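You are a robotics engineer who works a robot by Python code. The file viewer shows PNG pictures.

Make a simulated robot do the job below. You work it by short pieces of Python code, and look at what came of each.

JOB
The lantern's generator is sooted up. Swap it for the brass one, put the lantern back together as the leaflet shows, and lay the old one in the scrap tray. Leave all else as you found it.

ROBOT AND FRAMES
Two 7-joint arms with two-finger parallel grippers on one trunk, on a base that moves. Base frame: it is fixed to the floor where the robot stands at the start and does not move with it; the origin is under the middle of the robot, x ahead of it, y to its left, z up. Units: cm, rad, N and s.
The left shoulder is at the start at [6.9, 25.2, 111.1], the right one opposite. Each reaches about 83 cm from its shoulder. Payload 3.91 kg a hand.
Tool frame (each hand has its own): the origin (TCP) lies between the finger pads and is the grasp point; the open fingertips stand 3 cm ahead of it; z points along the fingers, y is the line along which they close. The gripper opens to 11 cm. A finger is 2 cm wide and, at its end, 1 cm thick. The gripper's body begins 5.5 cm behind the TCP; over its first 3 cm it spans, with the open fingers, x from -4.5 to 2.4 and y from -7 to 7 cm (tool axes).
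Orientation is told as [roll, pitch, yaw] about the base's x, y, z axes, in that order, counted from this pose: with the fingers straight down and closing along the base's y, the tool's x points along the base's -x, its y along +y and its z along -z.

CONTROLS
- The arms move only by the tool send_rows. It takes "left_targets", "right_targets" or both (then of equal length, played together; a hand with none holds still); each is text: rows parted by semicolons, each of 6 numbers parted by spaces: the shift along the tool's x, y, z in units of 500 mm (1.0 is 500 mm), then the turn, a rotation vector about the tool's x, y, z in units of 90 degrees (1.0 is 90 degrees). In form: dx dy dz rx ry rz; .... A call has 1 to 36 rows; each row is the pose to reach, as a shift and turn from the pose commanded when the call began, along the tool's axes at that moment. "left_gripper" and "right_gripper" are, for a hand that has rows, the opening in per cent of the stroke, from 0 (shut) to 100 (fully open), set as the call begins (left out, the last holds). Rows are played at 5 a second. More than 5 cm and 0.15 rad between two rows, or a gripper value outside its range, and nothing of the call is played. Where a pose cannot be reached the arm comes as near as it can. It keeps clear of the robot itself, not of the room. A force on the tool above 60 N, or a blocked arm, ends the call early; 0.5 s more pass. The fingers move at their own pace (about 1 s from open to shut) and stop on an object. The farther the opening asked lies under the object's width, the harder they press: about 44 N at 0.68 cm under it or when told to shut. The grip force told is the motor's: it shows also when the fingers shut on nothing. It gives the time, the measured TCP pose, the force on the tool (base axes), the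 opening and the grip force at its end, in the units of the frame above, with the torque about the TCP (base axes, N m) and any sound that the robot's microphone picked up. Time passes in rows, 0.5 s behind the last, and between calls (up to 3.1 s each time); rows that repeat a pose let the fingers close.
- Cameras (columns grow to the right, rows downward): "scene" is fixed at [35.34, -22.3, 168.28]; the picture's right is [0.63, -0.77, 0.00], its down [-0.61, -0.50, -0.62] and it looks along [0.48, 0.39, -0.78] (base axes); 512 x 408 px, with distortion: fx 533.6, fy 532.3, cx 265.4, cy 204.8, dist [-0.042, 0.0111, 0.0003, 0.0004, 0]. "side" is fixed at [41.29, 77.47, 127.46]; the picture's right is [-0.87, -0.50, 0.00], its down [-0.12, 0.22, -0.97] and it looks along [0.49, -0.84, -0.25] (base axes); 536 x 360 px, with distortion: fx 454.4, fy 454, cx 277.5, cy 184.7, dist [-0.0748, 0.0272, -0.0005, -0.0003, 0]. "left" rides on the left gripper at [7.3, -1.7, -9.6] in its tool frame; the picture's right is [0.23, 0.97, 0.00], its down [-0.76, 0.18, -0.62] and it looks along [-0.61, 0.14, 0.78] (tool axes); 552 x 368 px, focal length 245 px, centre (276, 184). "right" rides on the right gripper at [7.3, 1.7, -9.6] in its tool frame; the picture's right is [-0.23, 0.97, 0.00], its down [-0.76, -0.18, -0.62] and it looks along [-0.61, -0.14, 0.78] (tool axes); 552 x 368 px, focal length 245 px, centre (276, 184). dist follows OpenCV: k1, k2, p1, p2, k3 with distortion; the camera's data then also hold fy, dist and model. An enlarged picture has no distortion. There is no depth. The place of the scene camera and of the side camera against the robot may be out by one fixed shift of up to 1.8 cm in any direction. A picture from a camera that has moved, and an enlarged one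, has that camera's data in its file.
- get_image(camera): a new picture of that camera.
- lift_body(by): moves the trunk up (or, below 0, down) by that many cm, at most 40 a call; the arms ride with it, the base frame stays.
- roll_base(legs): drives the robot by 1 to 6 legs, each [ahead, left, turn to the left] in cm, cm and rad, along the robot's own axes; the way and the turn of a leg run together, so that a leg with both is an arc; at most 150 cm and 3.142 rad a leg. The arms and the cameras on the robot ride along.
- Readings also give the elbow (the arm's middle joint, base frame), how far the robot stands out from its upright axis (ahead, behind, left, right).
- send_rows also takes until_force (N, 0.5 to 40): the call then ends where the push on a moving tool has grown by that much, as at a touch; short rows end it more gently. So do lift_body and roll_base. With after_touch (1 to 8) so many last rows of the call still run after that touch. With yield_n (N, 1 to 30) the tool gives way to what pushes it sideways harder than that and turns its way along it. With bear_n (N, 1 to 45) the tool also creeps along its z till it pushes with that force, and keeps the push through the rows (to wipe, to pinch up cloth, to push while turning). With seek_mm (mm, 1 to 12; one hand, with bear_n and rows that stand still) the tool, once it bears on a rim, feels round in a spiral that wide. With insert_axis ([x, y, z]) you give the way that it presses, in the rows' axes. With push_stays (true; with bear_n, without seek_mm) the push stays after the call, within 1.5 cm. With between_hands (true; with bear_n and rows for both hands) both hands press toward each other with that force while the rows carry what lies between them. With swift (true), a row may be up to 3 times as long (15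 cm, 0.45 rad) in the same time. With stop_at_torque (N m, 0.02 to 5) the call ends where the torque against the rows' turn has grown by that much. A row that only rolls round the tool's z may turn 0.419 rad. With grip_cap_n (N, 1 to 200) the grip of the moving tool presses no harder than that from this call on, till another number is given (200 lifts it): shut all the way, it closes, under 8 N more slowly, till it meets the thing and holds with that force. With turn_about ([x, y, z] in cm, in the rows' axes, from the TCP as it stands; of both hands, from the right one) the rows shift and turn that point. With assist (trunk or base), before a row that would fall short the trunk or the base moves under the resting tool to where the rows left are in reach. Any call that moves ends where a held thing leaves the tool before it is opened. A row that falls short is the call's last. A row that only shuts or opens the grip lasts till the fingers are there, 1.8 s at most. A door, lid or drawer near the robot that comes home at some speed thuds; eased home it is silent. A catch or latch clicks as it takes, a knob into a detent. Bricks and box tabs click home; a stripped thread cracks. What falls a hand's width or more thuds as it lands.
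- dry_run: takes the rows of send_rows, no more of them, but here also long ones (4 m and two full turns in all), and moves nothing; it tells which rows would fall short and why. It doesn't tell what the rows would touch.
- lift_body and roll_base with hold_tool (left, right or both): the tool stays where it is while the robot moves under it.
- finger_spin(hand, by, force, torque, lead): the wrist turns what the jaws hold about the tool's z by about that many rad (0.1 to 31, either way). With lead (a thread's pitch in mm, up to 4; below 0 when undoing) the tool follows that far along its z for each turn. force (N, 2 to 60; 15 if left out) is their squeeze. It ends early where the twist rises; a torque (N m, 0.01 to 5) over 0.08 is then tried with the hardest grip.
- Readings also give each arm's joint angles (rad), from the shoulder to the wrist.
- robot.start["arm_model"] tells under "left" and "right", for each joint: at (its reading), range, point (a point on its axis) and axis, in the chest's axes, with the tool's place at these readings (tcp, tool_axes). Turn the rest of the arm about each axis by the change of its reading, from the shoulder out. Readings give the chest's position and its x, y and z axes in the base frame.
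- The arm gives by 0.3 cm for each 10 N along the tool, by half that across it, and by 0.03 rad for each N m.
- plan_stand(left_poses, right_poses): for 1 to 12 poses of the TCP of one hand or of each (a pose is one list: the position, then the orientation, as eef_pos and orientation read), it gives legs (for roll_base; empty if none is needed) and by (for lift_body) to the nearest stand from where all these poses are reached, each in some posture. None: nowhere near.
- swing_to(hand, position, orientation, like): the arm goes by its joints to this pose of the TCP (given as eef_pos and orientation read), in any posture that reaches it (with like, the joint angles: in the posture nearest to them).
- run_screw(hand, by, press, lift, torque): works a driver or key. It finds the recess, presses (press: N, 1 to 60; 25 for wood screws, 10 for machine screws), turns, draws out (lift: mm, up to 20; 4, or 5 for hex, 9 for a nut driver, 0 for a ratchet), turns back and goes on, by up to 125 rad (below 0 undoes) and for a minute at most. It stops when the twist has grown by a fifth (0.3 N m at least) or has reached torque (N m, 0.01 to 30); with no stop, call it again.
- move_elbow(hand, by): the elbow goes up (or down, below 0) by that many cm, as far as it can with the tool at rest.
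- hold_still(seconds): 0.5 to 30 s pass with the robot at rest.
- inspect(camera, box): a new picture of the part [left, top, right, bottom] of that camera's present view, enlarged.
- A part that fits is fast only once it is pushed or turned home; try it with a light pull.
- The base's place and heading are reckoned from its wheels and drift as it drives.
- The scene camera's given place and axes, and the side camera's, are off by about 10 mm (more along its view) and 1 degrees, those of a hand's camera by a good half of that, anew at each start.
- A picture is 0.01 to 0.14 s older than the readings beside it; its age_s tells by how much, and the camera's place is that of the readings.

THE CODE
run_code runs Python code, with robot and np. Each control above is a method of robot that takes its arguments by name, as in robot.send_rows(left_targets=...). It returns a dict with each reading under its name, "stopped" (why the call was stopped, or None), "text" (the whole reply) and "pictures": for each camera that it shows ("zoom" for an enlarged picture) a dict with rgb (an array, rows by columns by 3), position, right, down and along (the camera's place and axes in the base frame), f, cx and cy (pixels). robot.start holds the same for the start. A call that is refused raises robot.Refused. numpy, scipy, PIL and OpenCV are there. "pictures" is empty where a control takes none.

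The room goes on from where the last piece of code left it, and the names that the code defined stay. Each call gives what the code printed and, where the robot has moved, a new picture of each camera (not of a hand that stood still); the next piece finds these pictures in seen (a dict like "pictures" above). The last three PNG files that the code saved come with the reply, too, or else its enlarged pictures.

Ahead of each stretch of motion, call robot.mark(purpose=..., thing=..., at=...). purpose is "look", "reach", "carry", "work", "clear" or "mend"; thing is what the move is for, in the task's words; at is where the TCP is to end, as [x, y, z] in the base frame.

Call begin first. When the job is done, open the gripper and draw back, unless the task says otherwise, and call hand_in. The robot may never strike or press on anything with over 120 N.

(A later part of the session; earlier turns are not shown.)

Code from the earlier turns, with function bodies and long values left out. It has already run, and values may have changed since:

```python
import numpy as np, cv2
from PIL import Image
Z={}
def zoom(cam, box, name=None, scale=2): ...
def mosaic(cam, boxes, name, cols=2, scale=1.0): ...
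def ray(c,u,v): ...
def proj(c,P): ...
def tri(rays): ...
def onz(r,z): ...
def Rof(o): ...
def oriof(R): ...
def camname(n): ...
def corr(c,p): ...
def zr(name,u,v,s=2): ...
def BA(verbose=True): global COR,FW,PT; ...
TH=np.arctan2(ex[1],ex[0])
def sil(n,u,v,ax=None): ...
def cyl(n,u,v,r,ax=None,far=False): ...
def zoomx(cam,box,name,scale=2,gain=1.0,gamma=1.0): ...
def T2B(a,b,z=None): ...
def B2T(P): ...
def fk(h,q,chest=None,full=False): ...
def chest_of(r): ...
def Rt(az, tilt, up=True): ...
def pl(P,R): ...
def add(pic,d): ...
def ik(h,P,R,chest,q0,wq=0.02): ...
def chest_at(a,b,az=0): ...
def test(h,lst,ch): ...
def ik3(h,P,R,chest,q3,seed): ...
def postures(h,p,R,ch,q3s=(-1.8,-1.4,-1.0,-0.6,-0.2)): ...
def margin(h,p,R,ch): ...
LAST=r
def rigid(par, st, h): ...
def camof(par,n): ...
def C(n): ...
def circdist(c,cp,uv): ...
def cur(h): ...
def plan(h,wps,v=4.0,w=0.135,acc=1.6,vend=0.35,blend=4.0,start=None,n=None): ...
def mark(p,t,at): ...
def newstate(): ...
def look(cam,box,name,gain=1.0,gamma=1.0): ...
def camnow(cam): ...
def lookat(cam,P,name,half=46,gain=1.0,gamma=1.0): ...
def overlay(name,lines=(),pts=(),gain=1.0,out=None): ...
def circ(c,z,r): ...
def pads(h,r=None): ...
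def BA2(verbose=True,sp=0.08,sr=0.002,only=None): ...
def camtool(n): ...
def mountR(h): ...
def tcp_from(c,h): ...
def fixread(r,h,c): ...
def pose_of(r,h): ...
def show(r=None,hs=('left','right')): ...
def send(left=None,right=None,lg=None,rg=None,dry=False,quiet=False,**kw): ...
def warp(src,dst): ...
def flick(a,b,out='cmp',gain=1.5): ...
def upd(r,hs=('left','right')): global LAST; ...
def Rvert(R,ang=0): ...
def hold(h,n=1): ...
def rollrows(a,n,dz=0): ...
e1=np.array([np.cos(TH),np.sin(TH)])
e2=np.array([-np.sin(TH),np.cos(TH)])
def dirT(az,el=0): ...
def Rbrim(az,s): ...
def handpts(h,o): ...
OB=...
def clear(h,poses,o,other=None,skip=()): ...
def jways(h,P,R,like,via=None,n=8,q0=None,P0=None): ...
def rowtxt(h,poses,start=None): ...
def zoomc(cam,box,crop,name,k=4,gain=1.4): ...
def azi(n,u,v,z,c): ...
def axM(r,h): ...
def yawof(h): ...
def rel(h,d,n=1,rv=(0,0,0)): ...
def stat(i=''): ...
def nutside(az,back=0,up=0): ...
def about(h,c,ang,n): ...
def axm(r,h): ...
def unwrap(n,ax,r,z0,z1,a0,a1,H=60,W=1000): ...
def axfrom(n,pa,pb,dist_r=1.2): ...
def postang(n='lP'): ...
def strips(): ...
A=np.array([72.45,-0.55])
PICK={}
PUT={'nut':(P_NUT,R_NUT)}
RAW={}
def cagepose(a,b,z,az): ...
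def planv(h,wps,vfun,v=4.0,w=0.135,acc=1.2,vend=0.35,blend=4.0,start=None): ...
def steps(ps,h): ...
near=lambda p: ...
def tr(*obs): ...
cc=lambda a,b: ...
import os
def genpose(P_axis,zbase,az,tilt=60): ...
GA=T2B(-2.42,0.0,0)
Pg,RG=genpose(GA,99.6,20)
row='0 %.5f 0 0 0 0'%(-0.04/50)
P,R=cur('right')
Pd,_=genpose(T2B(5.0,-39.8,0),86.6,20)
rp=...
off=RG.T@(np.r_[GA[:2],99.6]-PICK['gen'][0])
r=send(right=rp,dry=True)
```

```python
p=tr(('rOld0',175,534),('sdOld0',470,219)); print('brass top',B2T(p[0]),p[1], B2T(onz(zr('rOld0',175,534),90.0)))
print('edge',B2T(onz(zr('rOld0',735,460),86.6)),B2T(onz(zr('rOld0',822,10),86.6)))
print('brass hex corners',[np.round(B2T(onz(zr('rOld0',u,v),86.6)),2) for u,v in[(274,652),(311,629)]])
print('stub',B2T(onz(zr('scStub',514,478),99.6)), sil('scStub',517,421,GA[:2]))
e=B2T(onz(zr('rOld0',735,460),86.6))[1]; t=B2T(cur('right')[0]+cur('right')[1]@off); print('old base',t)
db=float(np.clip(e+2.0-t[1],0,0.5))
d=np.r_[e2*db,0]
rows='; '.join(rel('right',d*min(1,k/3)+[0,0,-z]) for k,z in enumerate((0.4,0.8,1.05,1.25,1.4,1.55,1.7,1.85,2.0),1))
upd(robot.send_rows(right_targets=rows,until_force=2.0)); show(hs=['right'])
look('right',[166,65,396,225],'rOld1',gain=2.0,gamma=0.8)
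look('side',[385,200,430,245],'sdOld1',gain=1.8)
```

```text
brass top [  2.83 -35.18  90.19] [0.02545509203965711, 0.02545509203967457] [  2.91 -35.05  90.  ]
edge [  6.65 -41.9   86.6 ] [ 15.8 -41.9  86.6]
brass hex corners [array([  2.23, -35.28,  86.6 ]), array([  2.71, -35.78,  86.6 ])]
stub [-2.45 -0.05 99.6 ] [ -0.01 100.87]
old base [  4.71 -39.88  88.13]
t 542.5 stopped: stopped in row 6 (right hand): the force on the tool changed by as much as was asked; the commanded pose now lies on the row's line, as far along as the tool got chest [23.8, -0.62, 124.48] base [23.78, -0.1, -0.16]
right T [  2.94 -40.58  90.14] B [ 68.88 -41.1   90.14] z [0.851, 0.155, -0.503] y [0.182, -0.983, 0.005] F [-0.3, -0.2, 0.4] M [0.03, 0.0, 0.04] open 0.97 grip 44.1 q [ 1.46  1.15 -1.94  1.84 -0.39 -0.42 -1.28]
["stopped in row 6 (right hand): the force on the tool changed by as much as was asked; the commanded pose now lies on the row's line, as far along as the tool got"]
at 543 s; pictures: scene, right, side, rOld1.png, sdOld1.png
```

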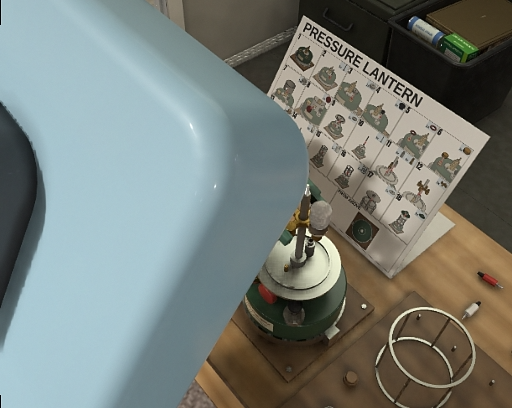

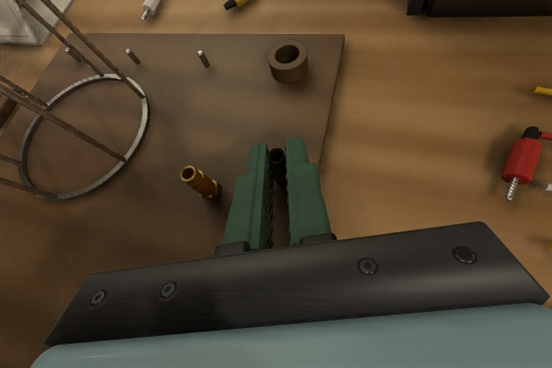

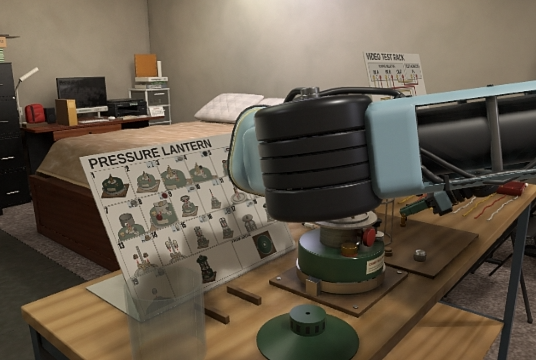

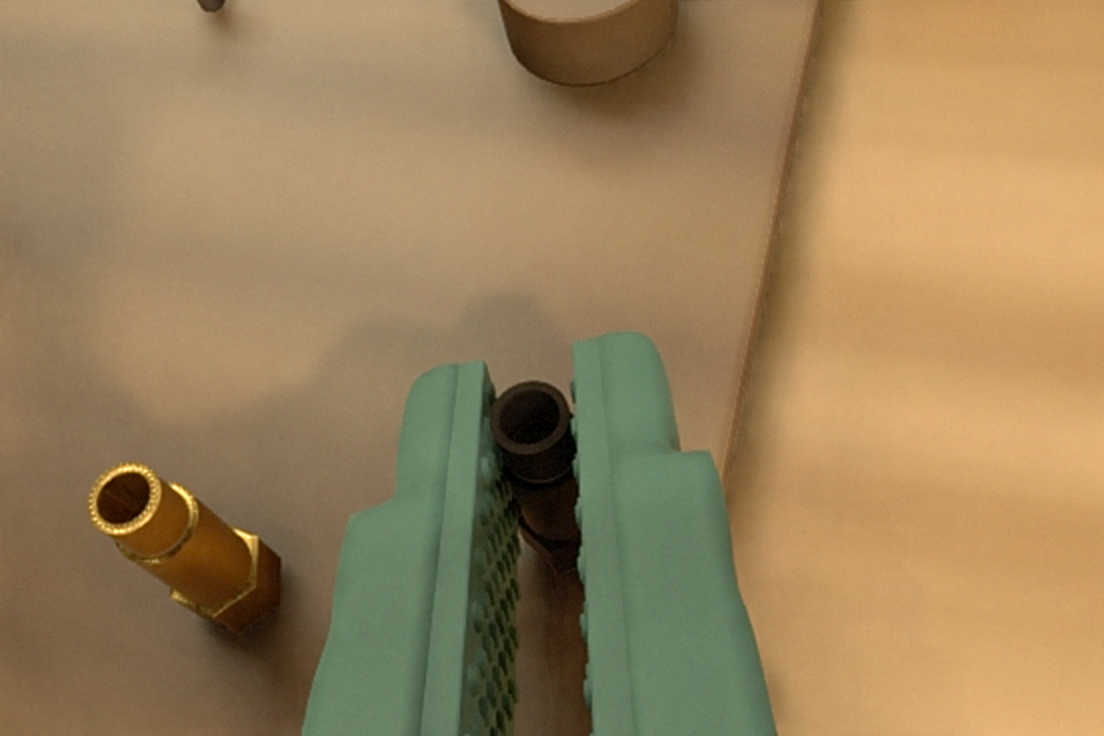

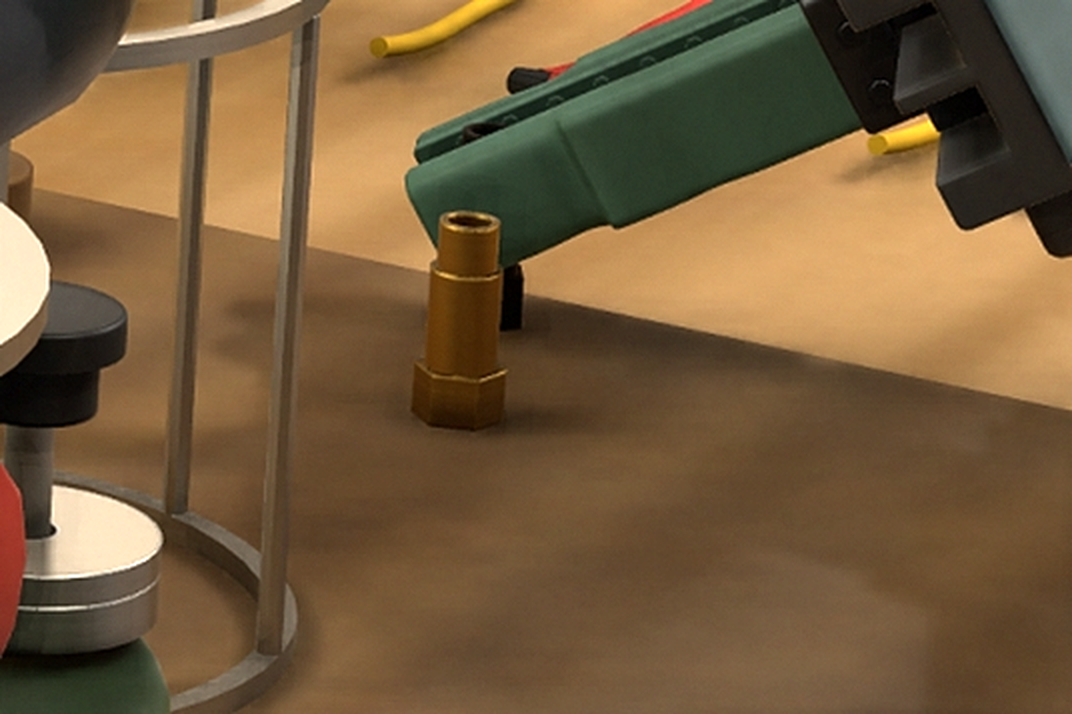

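```python
PUT['gen']=cur('right'); RAW['genput']=(LAST['right_eef_pos'],LAST['right_orientation'])
P,R=cur('right'); zt=P[2]+0.02
po=onz(zr('rOld1',531,416),zt); pb=onz(zr('rOld1',124,497),zt); print(B2T(po),B2T(pb)); OLD=po.copy()
hz=RG[:,2]*[1,1,0]; hz/=np.linalg.norm(hz)
Pb=P+(pb-po)+[0,0,0.03]
OB['old']=(*B2T(po)[:2],0.6,86.6,90.15); OB['brass']=(*B2T(pb)[:2],0.6,86.6,90.15)
rp=hold('right',3)+plan('right',[(P-hz*3.4+[0,0,0.8],RG),(Pb-hz*3.4+[0,0,0.8],RG),(Pb,RG)],v=1.6,acc=0.8,blend=1.3)
steps(rp,'right'); clear('right',rp,2.75)
mark('clear','sooty generator',P-hz*3.4)
mark('reach','brass generator',Pb)
send(right=rp,rg=25)
look('right',[206,85,356,205],'rBr1',gain=2.0,gamma=0.8)
gi=PICK['gen']; Rn=cur('right')[1]; Pn=cur('right')[0]
overlay('rBr1',pads('right')+[circ((Pn+Rn@off)[:2],(Pn+Rn@off)[2]+z,r) for z,r in((3.4,0.47),(0,0.72))],gain=2.0,out='o1')
look('side',[385,200,430,245],'sdBr1',gain=1.8)
```

```text
[  4.62 -40.01  90.16] [  2.84 -35.23  90.16]
13 rows [0.0, 0.0, 0.0, 0.7, 1.3, 1.2, 1.2, 1.5, 1.4, 1.0, 1.3, 0.9, 0.5]
{'brass': (0.7, 10), 'cageT': (4.9, 12), 'old': (0.8, 3), 'table': (1.1, 2)}
t 545.7 stopped: None chest [23.81, -0.62, 124.49] base [23.78, -0.1, -0.16]
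right T [  1.19 -35.85  90.03] B [ 67.91 -36.15  90.03] z [0.853, 0.165, -0.494] y [0.191, -0.982, 0.001] F [0.5, 0.5, -0.9] M [-0.01, 0.0, 0.02] open 2.78 grip 0.1 q [ 1.43  1.1  -1.94  1.94 -0.35 -0.56 -1.34]
at 546 s; pictures: scene, right, side, rBr1.png, o1.png, sdBr1.png
```

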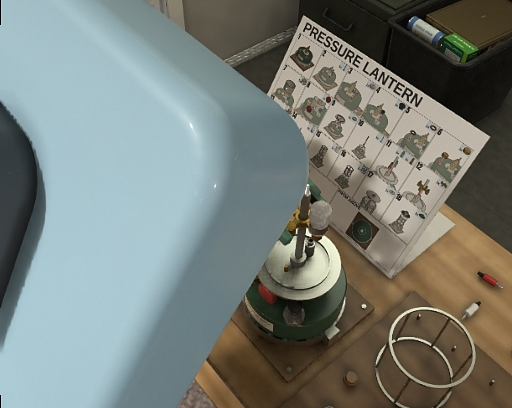

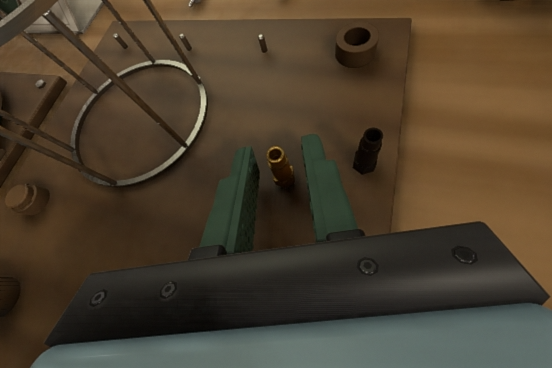

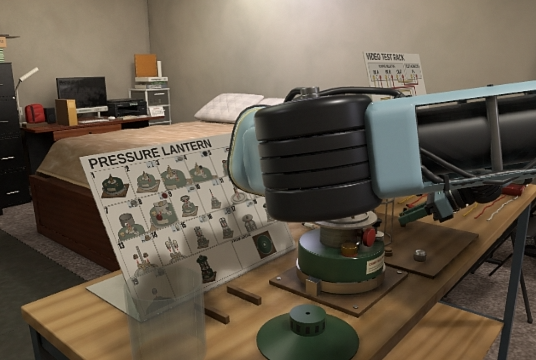

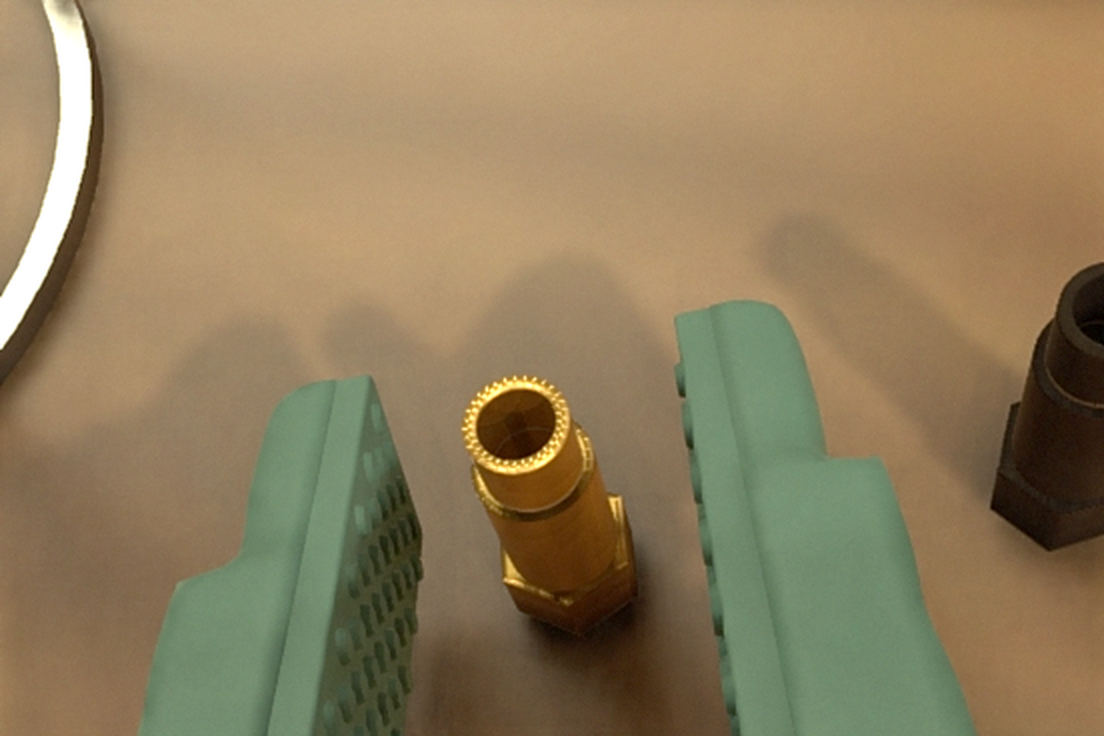

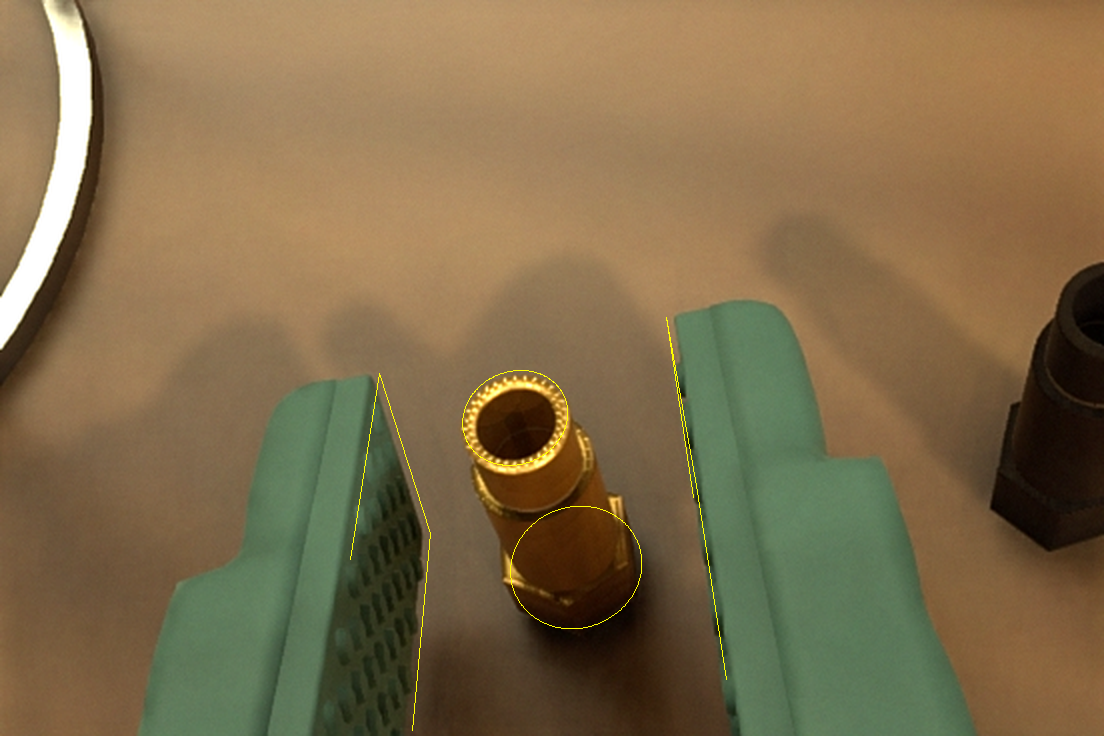

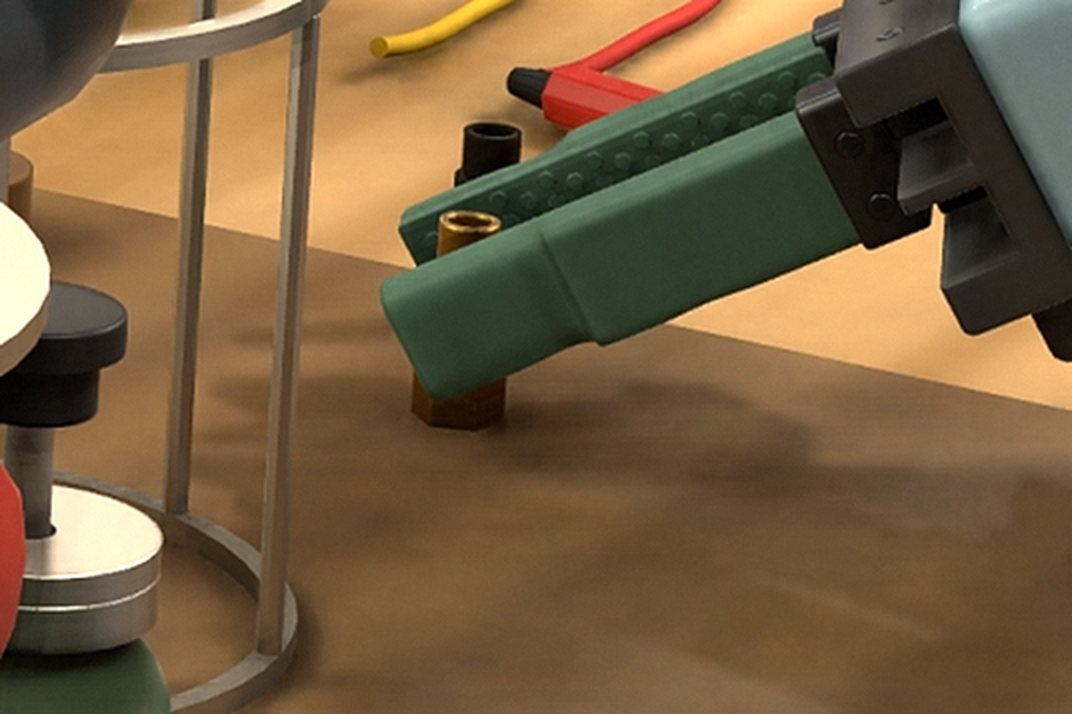

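```python
R=cur('right')[1]
row=rel('right',R[:,1]*(-0.06)+[0,0,0.1])
upd(robot.send_rows(right_targets='; '.join([row]*4),right_gripper=0,grip_cap_n=40)); show(hs=['right'])
look('right',[206,85,356,205],'rBr2',gain=2.0,gamma=0.8)
P,R=cur('right')
if 0.8<LAST['right_opening']<1.3:
    OB.pop('brass',None)
    Ps=PICK['gen'][0]+[0,0,2.0]
    rp=planv('right',[(P+[0,0,4.0],RG),(P+[0,0,10]+np.r_[-e1*4.5,0],RG),(T2B(-7.5,-20,105),RG),(Ps+[0,0,0.7]-RG[:,2]*3.8,RG),(Ps+[0,0,0.5]-hz*0.3,RG),(Ps,RG)],lambda p:0.8 if (np.linalg.norm(p-P)<2 or np.linalg.norm(p-Ps)<1.5) else (2.0 if np.linalg.norm(p-Ps)<6 else 9),v=3.6,acc=0.9,blend=[2,4,6,2,0.4],vend=0.25)
    steps(rp,'right'); clear('right',rp,1.0,[cur('left')])
    print([np.round(B2T(p+R_@off),1).tolist() for p,R_ in rp])
    r=send(right=rp,dry=True)
```

```text
t 546.6 stopped: None chest [23.8, -0.62, 124.49] base [23.78, -0.11, -0.16]
right T [  1.05 -35.81  90.26] B [ 67.78 -36.09  90.26] z [0.852, 0.164, -0.497] y [0.191, -0.982, 0.003] F [-0.6, 0.5, 0.2] M [0.01, 0.02, 0.04] open 0.97 grip 44.0 q [ 1.43  1.1  -1.94  1.95 -0.35 -0.56 -1.34]
['left_mean force: [0.3, -0.06, -1.18]', 'right_mean force: [0.25, 0.71, -0.02]']
22 rows [0.6, 0.8, 0.9, 1.4, 2.3, 3.1, 3.4, 3.4, 3.6, 3.5, 3.5, 3.5, 3.5, 3.3, 2.8, 2.3, 2.0, 1.8, 1.4, 0.9, 0.8, 0.5]
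{'plate': (3.0, 21), 'knob': (3.9, 21), 'pump': (4.3, 21), 'post': (0.5, 21), 'cageT': (5.5, 8), 'ring': (2.5, 21), 'fuel': (5.7, 21), 'mantleL': (4.2, 18), 'mantleR': (3.4, 17), 'sockN': (2.9, 17), 'foot': (1.8, 21), 'air': (2.9, 21), 'stub': (1.4, 21), 'old': (3.1, 2), 'table': (1.8, 0), 'other': (1.8, 18)}
[[2.9, -35.1, 87.5], [2.8, -35.1, 88.3], [2.8, -35.1, 89.1], [2.6, -35.1, 90.5], [1.6, -35.1, 92.5], [-0.3, -35.0, 95.0], [-2.0, -33.1, 97.3], [-3.0, -30.0, 98.4], [-3.8, -26.6, 99.4], [-4.6, -23.4, 100.4], [-5.2, -20.1, 101.2], [-5.6, -16.6, 101.9], [-5.6, -13.2, 102.5], [-5.6, -9.9, 103.0], [-5.6, -7.1, 103.3], [-5.6, -4.9, 103.7], [-5.5, -2.9, 103.9], [-5.0, -1.2, 103.8], [-4.0, -0.6, 103.0], [-3.2, -0.3, 102.5], [-2.7, -0.1, 102.0], [-2.4, -0.0, 101.6]]
dry 22 every row is in reach
at 547 s; pictures: scene, right, side, rBr2.png
```

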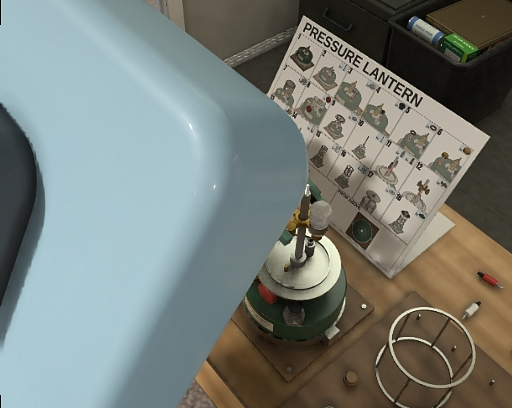

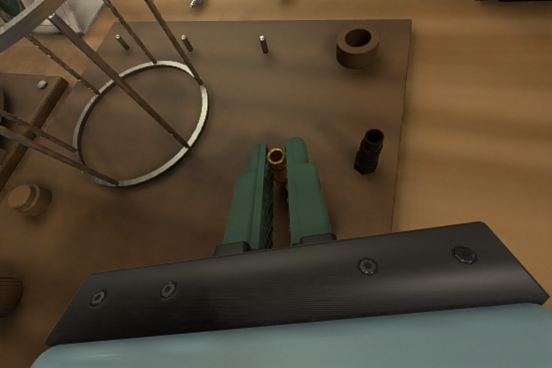

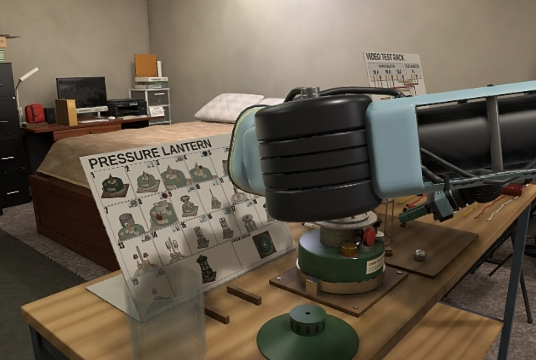

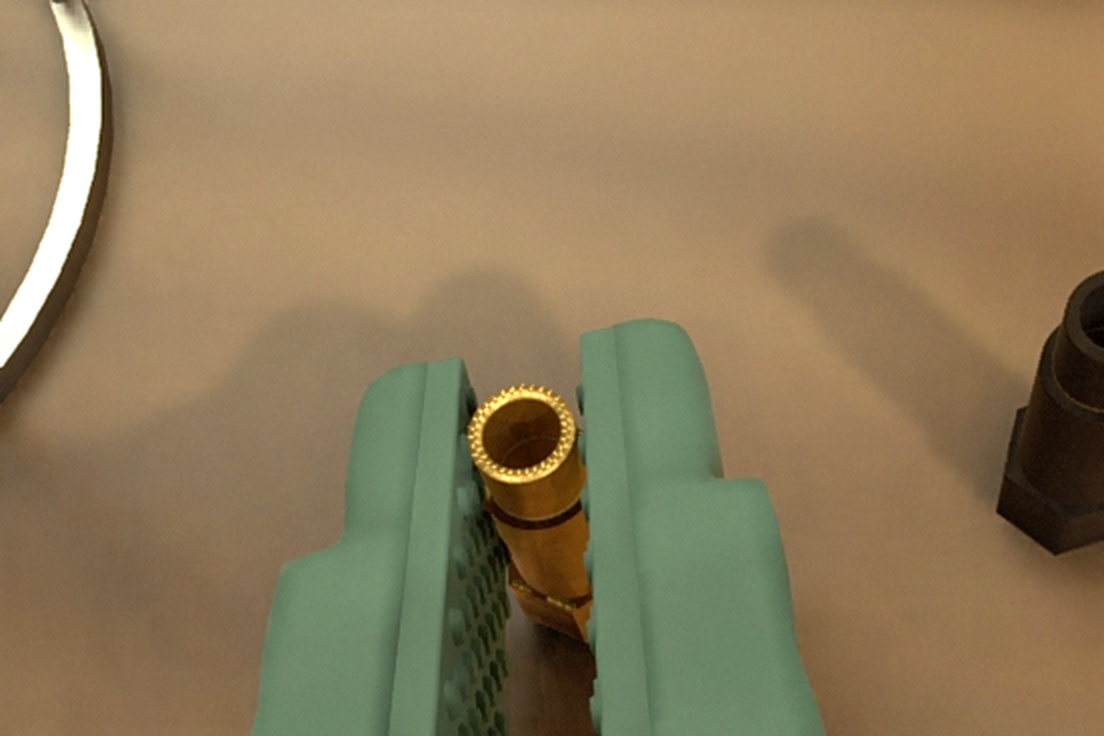

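```python
mark('carry','brass generator',PICK['gen'][0])
send(right=rp)
print(LAST['right_eef_pos'],LAST['right_orientation'],RAW['gen'])
look('right',[206,85,356,205],'rBr3',gain=2.0,gamma=0.8)
look('left',[236,190,346,263],'lBr3',gain=2.2)
flick('rGen3','rBr3',out='cmp',gain=1.3) if False else None
def blend2(a,b,out,gain=1.5):
    A_=Z[a]['rgb'].astype(float).mean(2); B_=Z[b]['rgb'].astype(float).mean(2)
    im=np.clip(np.dstack([A_,B_,B_])*gain,0,255).astype(np.uint8); im=Image.fromarray(im); im.resize((im.width*2,im.height*2),Image.LANCZOS).save(out+'.png')
blend2('rGen3','rBr3','c1',1.4); blend2('lGen3','lBr3','c2',2.0)
os.utime('lBr3.png')
```

```text
t 551.4 stopped: None chest [23.8, -0.63, 124.49] base [23.78, -0.11, -0.16]
right T [ -3.99  -0.7  105.08] B [ 68.41  -0.63 105.08] z [0.849, 0.167, -0.501] y [0.189, -0.982, -0.007] F [-0.4, 0.1, -0.7] M [-0.02, 0.0, 0.01] open 0.97 grip 43.8 q [ 1.69  0.18 -1.79  2.03  0.32 -1.44 -1.44]
[68.405, -0.628, 105.081] [-0.01, 1.045, -2.962] ([68.196, -0.589, 102.977], [-0.009, 1.049, -2.96])
at 551 s; pictures: scene, right, side, c1.png, c2.png, lBr3.png
```

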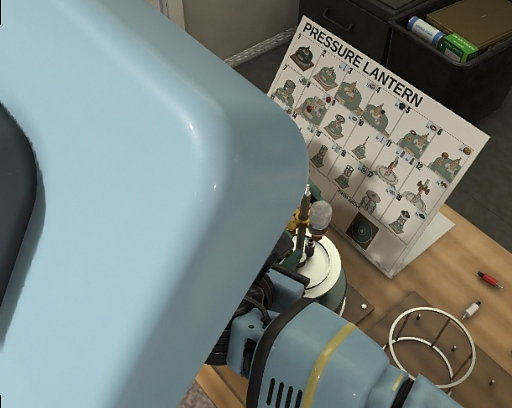

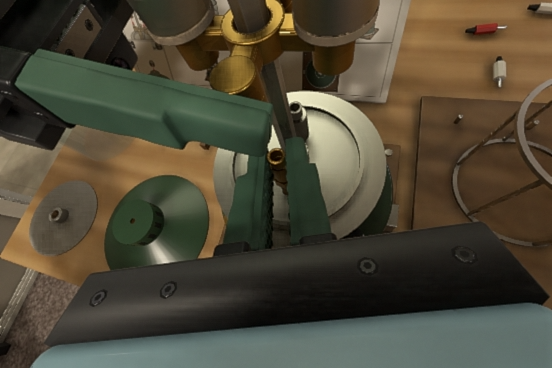

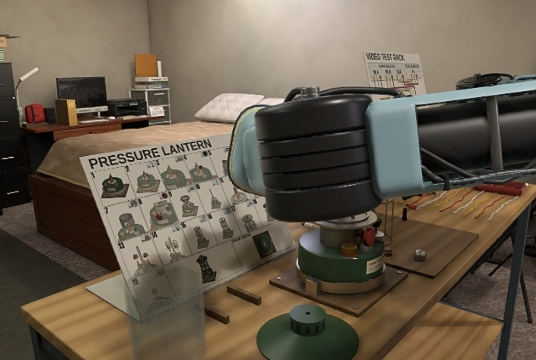

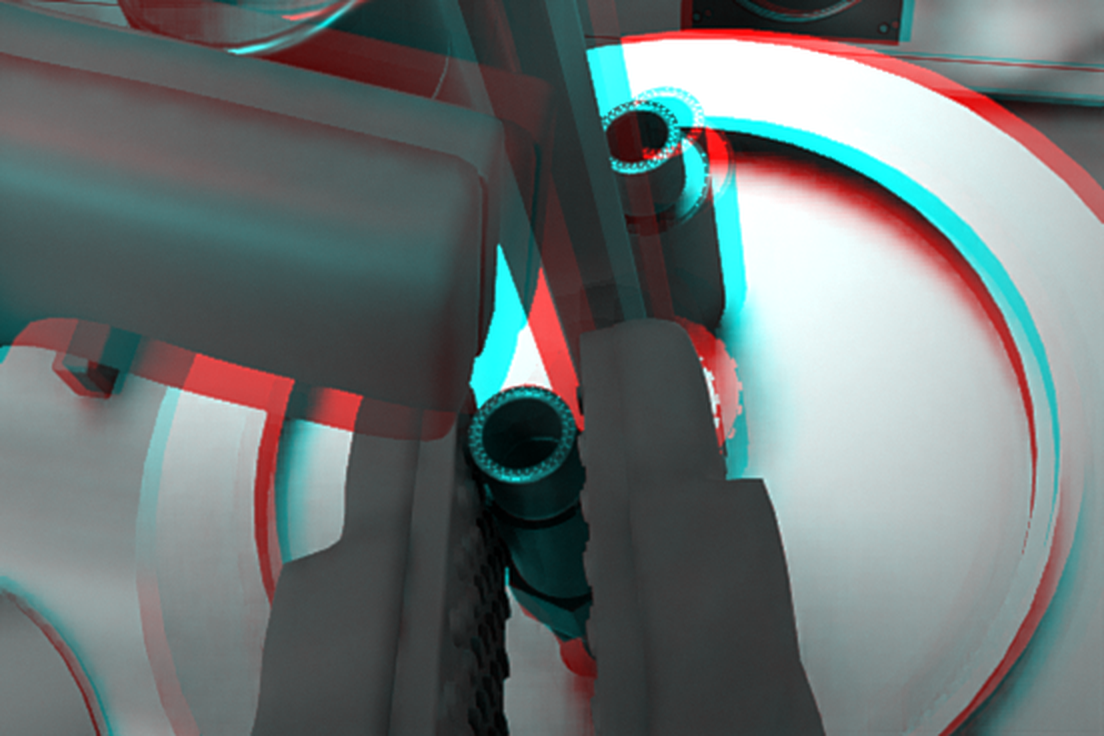

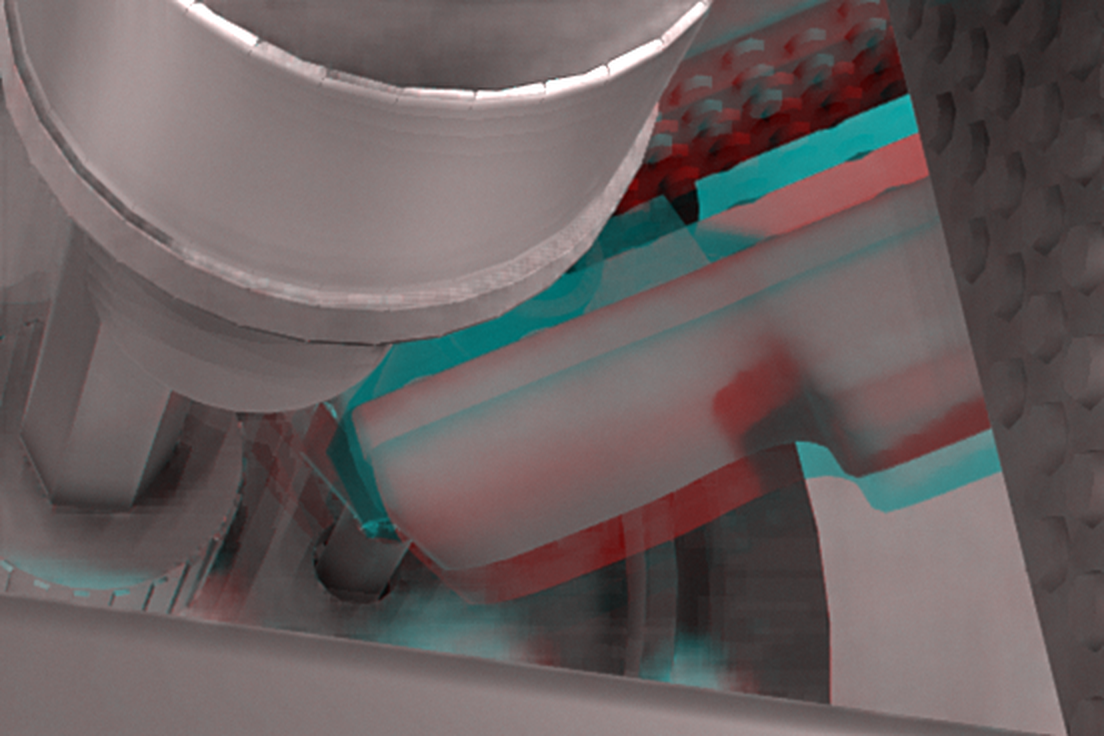

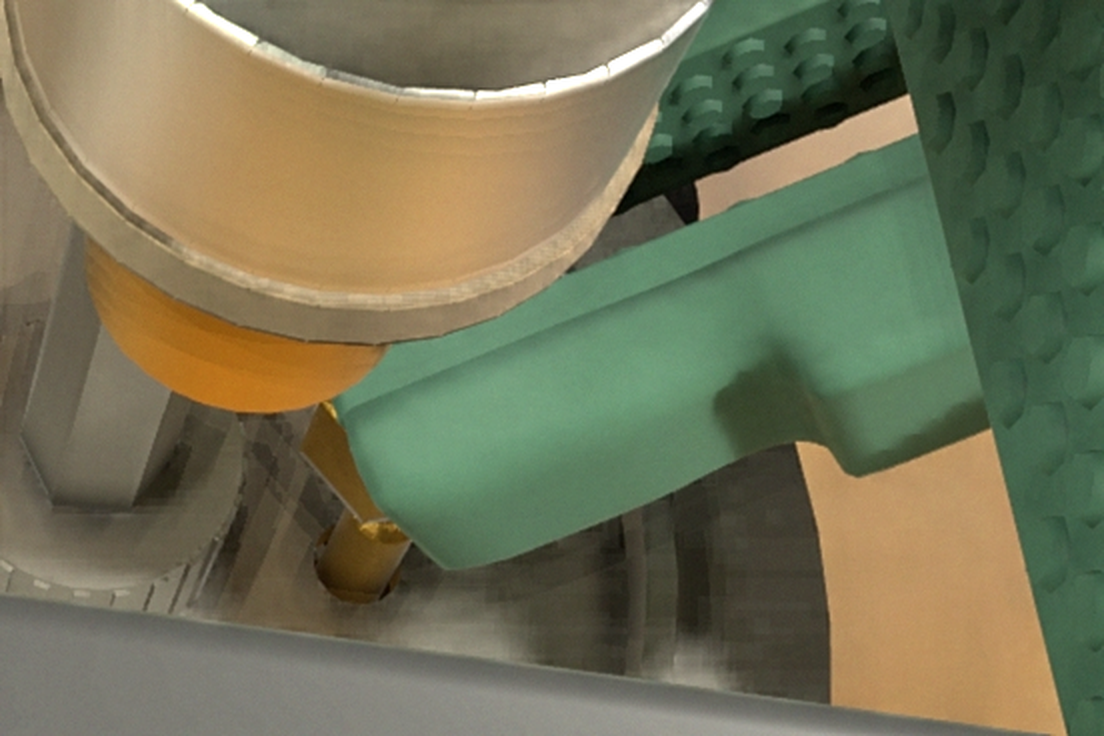

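```python
from scipy.ndimage import map_coordinates, gaussian_filter
from scipy.optimize import least_squares
def rimpts(name,c0,z,r,angs,span=0.45,sign=0,sig=1.2,thr=0.0):
    c=C(name); g=gaussian_filter(c['rgb'].astype(float).mean(2),sig); H,W=g.shape; out=[]
    for a in angs:
        d=np.array([np.cos(TH+np.radians(a)),np.sin(TH+np.radians(a))]); rr=np.linspace(r-span,r+span,91)
        uv=proj(c,np.c_[c0[0]+d[0]*rr,c0[1]+d[1]*rr,np.full(len(rr),z)])
        if uv[:,0].min()<2 or uv[:,1].min()<2 or uv[:,0].max()>W-3 or uv[:,1].max()>H-3: continue
        v=map_coordinates(g,[uv[:,1]-0.5,uv[:,0]-0.5],order=1); gr=np.gradient(v); s=np.abs(gr) if sign==0 else sign*gr
        k=int(np.argmax(s[3:-3]))+3
        if s[k]>thr: out.append(uv[k])
    return np.array(out)
def fitcirc(name,uv,z,r,c0,free='r'):
    c=C(name); rays=[zr(name,u*2,v*2) for u,v in uv]
    def res(p):
        zz=z if free!='z' else p[2]; rr=r if free!='r' else p[2]
        return np.array([np.hypot(*(onz(q,zz)[:2]-p[:2]))-rr for q in rays])
    s=least_squares(res,[c0[0],c0[1],r if free=='r' else z],loss='soft_l1',f_scale=0.02)
    return s.x,float(np.median(np.abs(res(s.x))))
for n in ('rGen1','rGen2','rGen3','rBr3'):
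    angs=list(range(75,150,4))+list(range(-130,5,4))
    uv=rimpts(n,A,99.6,6.55,angs,sign=-1,thr=0.8)
    x,e=fitcirc(n,uv,99.6,6.55,A,'z'); c=C(n)
    print(n,len(uv),np.round(x,3),'res %.3f'%e,'plate centre minus camera',np.round(np.r_[x]-c['position'],3) if 'position' in c else list(c.keys()))
```

```text
rGen1 11 [72.42 -0.57 99.76] res 0.004 plate centre minus camera [  8.4    2.38 -14.79]
rGen2 10 [72.48 -0.44 99.4 ] res 0.004 plate centre minus camera [  8.51   2.6  -15.1 ]
rGen3 17 [72.37 -0.48 99.84] res 0.004 plate centre minus camera [  8.39   2.44 -16.77]
rBr3 16 [72.41 -0.42 99.79] res 0.005 plate centre minus camera [  8.2    2.68 -16.81]
at 551 s; pictures: none, as the robot has not moved
```

```python
f=lambda n,u,v,z:onz(zr(n,u,v),z)
a=f('lGen3',468,603,103.0); b=f('lBr3',447,570,103.0); print('finger moved (base)',b-a)
st=f('lBr3',357,566,99.6); print('stub base',st)
for n,c1,c2 in [('lBr3',(301,449),(362,521)),('lGen3',(329,456),(366,538))]:
    for z in (101.55,101.65):
        p1,p2=f(n,*c1,z),f(n,*c2,z); m=(p1+p2)/2; e=p2-p1; L=np.linalg.norm(e); nrm=np.array([-e[1],e[0],0])/L
        cs=[m+s*nrm*L*0.866 for s in(1,-1)]; cen=min(cs,key=lambda q:np.hypot(*(q-st)[:2]))
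        print(n,z,'side %.2f'%L,'centre - stub',np.round((cen-st)[:2],2))
print('air tip in right pics',[np.round(f(n,u,v,103.0)-C(n)['position'],2) for n,u,v in[('rGen3',666,123),('rBr3',641,135)]])
```

```text
finger moved (base) [ 0.12 -0.24  0.  ]
stub base [70.1  -0.11 99.6 ]
lBr3 101.55 side 0.73 centre - stub [ 0.12 -0.24]
lBr3 101.65 side 0.72 centre - stub [ 0.15 -0.19]
lGen3 101.55 side 0.71 centre - stub [-0.06  0.03]
lGen3 101.65 side 0.70 centre - stub [-0.03  0.08]
air tip in right pics [array([ 10.87,   2.03, -13.62]), array([ 10.65,   2.28, -13.61])]
at 551 s; pictures: none, as the robot has not moved
```

```python
d=np.array([-0.16,0.26,0])
zs=(0.1,0.25,0.45,0.65,0.85,1.05,1.3,1.55,1.8,2.0,2.15,2.3)
rows='; '.join(rel('right',d*min(1,k/2)+[0,0,-z]) for k,z in enumerate(zs,1))
mark('work','brass generator',PICK['gen'][0])
upd(robot.send_rows(right_targets=rows,until_force=5.0)); show(hs=['right'])
print(LAST['right_eef_pos'],RAW['gen'])
look('right',[206,85,356,205],'rBr4',gain=2.0,gamma=0.8)
look('left',[236,190,346,263],'lBr4',gain=2.2)
look('side',[318,200,378,240],'sdBr4',gain=1.8)
blend2('rGen2','rBr4','c1',1.4)
```

```text
t 554.4 stopped: stopped in row 12 (right hand): the force on the tool changed by as much as was asked; the commanded pose now lies on the row's line, as far along as the tool got chest [23.8, -0.64, 124.49] base [23.78, -0.1, -0.16]
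right T [ -4.2   -0.68 103.16] B [ 68.2   -0.57 103.16] z [0.853, 0.161, -0.497] y [0.184, -0.983, -0.003] F [0.6, -1.4, 0.5] M [-0.03, -0.05, -0.03] open 0.97 grip 44.0 q [ 1.66  0.16 -1.82  2.01  0.27 -1.45 -1.42]
["stopped in row 12 (right hand): the force on the tool changed by as much as was asked; the commanded pose now lies on the row's line, as far along as the tool got"]
[68.202, -0.574, 103.157] ([68.196, -0.589, 102.977], [-0.009, 1.049, -2.96])
at 554 s; pictures: scene, right, side, lBr4.png, sdBr4.png, c1.png
```

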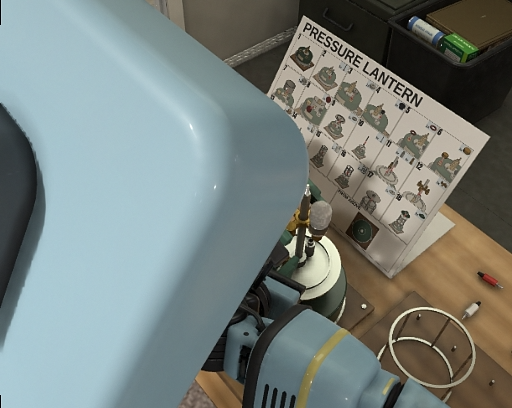

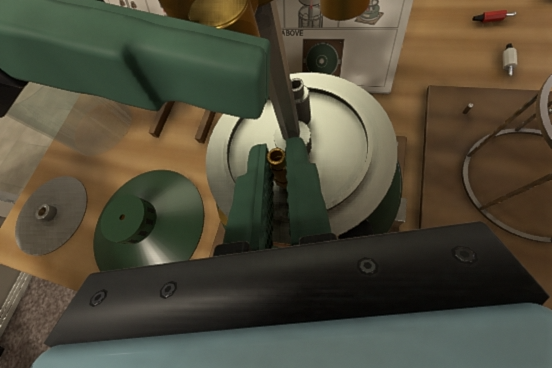

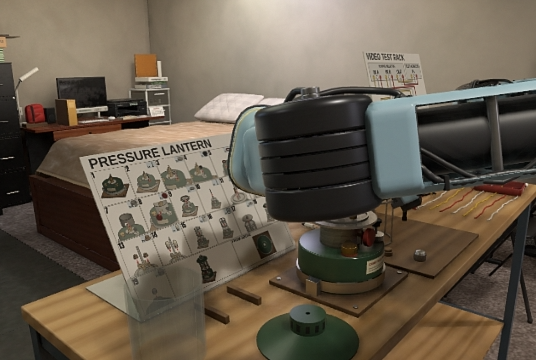

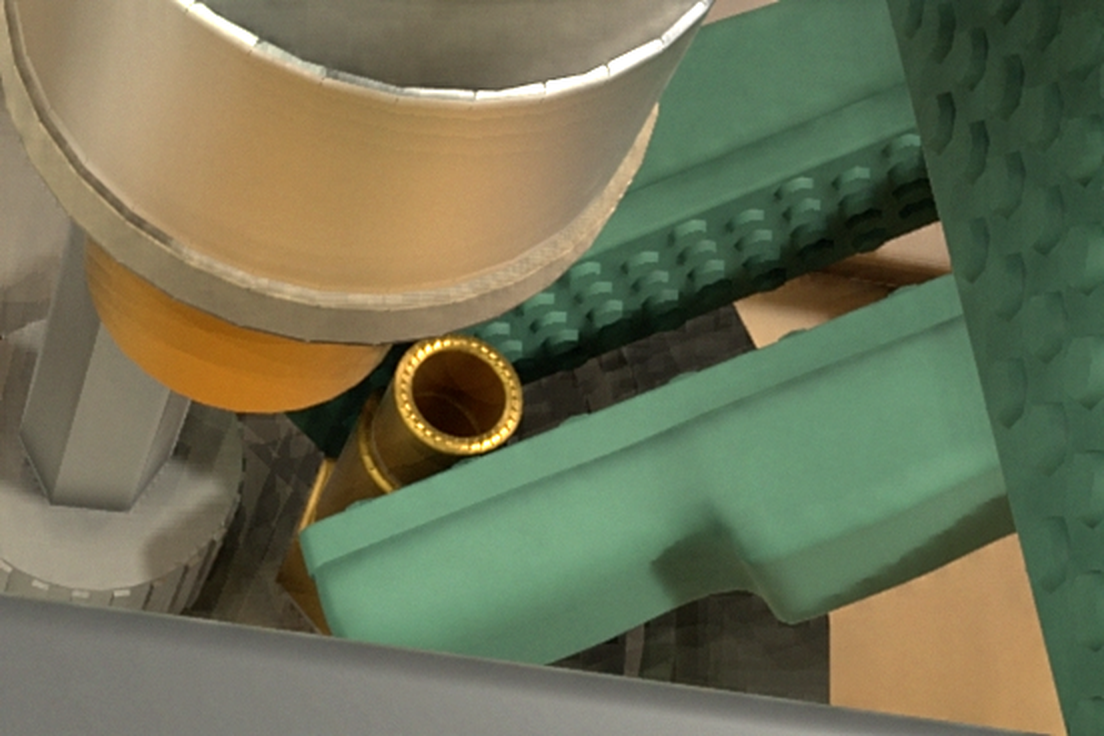

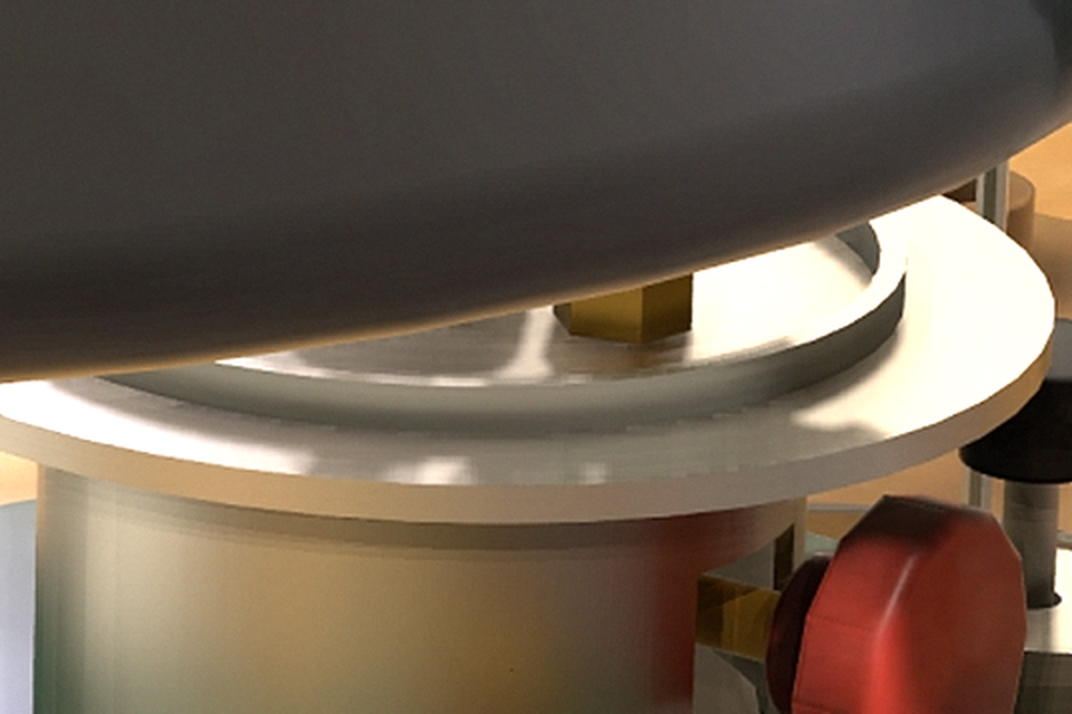

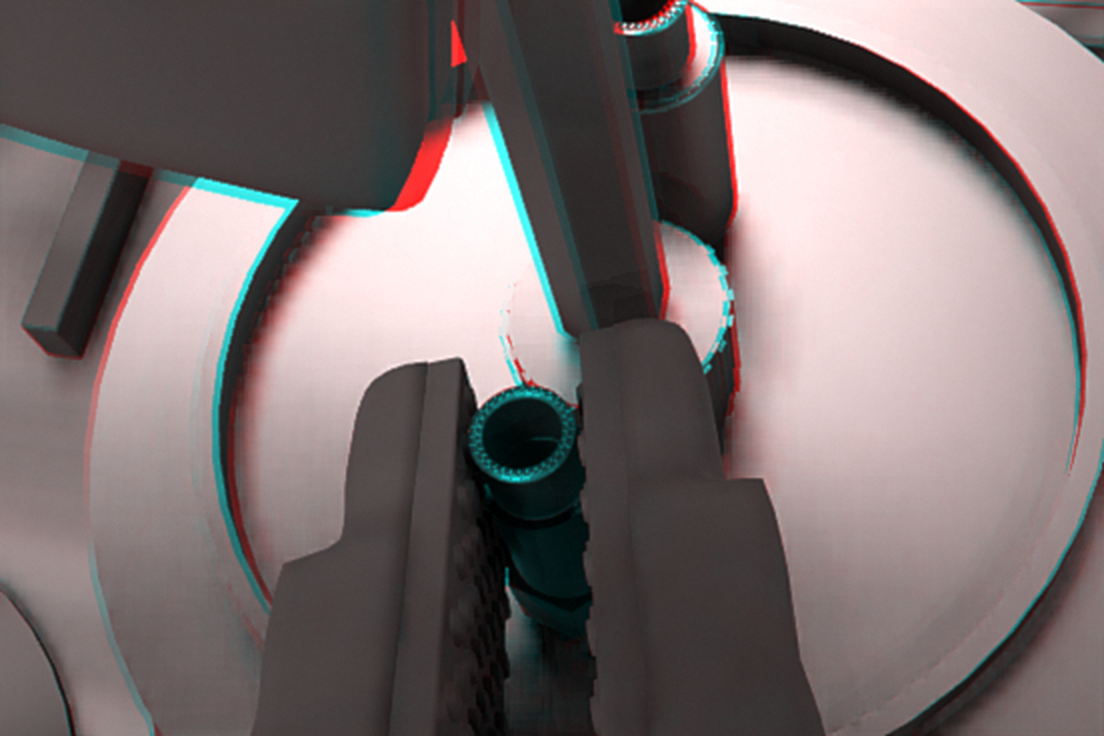

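```python
rows='; '.join(rel('right',np.array([0,-0.05,0])+[0,0,-z]) for z in (0.08,0.16,0.24,0.32,0.4))
upd(robot.send_rows(right_targets=rows,until_force=10.0)); show(hs=['right'])
print(LAST['right_eef_pos']); print([l for l in LAST['text'].split('\n') if 'sound' in l.lower() or 'click' in l.lower()])
look('right',[206,85,356,205],'rBr5',gain=2.0,gamma=0.8)
look('side',[318,200,378,240],'sdBr5',gain=1.8)
blend2('rBr4','rBr5','c1',1.4); blend2('sdBr4','sdBr5','c2',1.6)
```

```text
t 555.7 stopped: None chest [23.8, -0.65, 124.52] base [23.78, -0.11, -0.16]
right T [ -4.26  -0.6  103.11] B [ 68.16  -0.48 103.11] z [0.856, 0.163, -0.49] y [0.185, -0.983, -0.003] F [0.8, -2.2, 8.6] M [-0.04, -0.13, -0.03] open 0.97 grip 43.7 q [ 1.66  0.16 -1.83  2.01  0.26 -1.45 -1.42]
[68.156, -0.484, 103.106]
[]
at 556 s; pictures: scene, side, sdBr5.png, c1.png, c2.png
```

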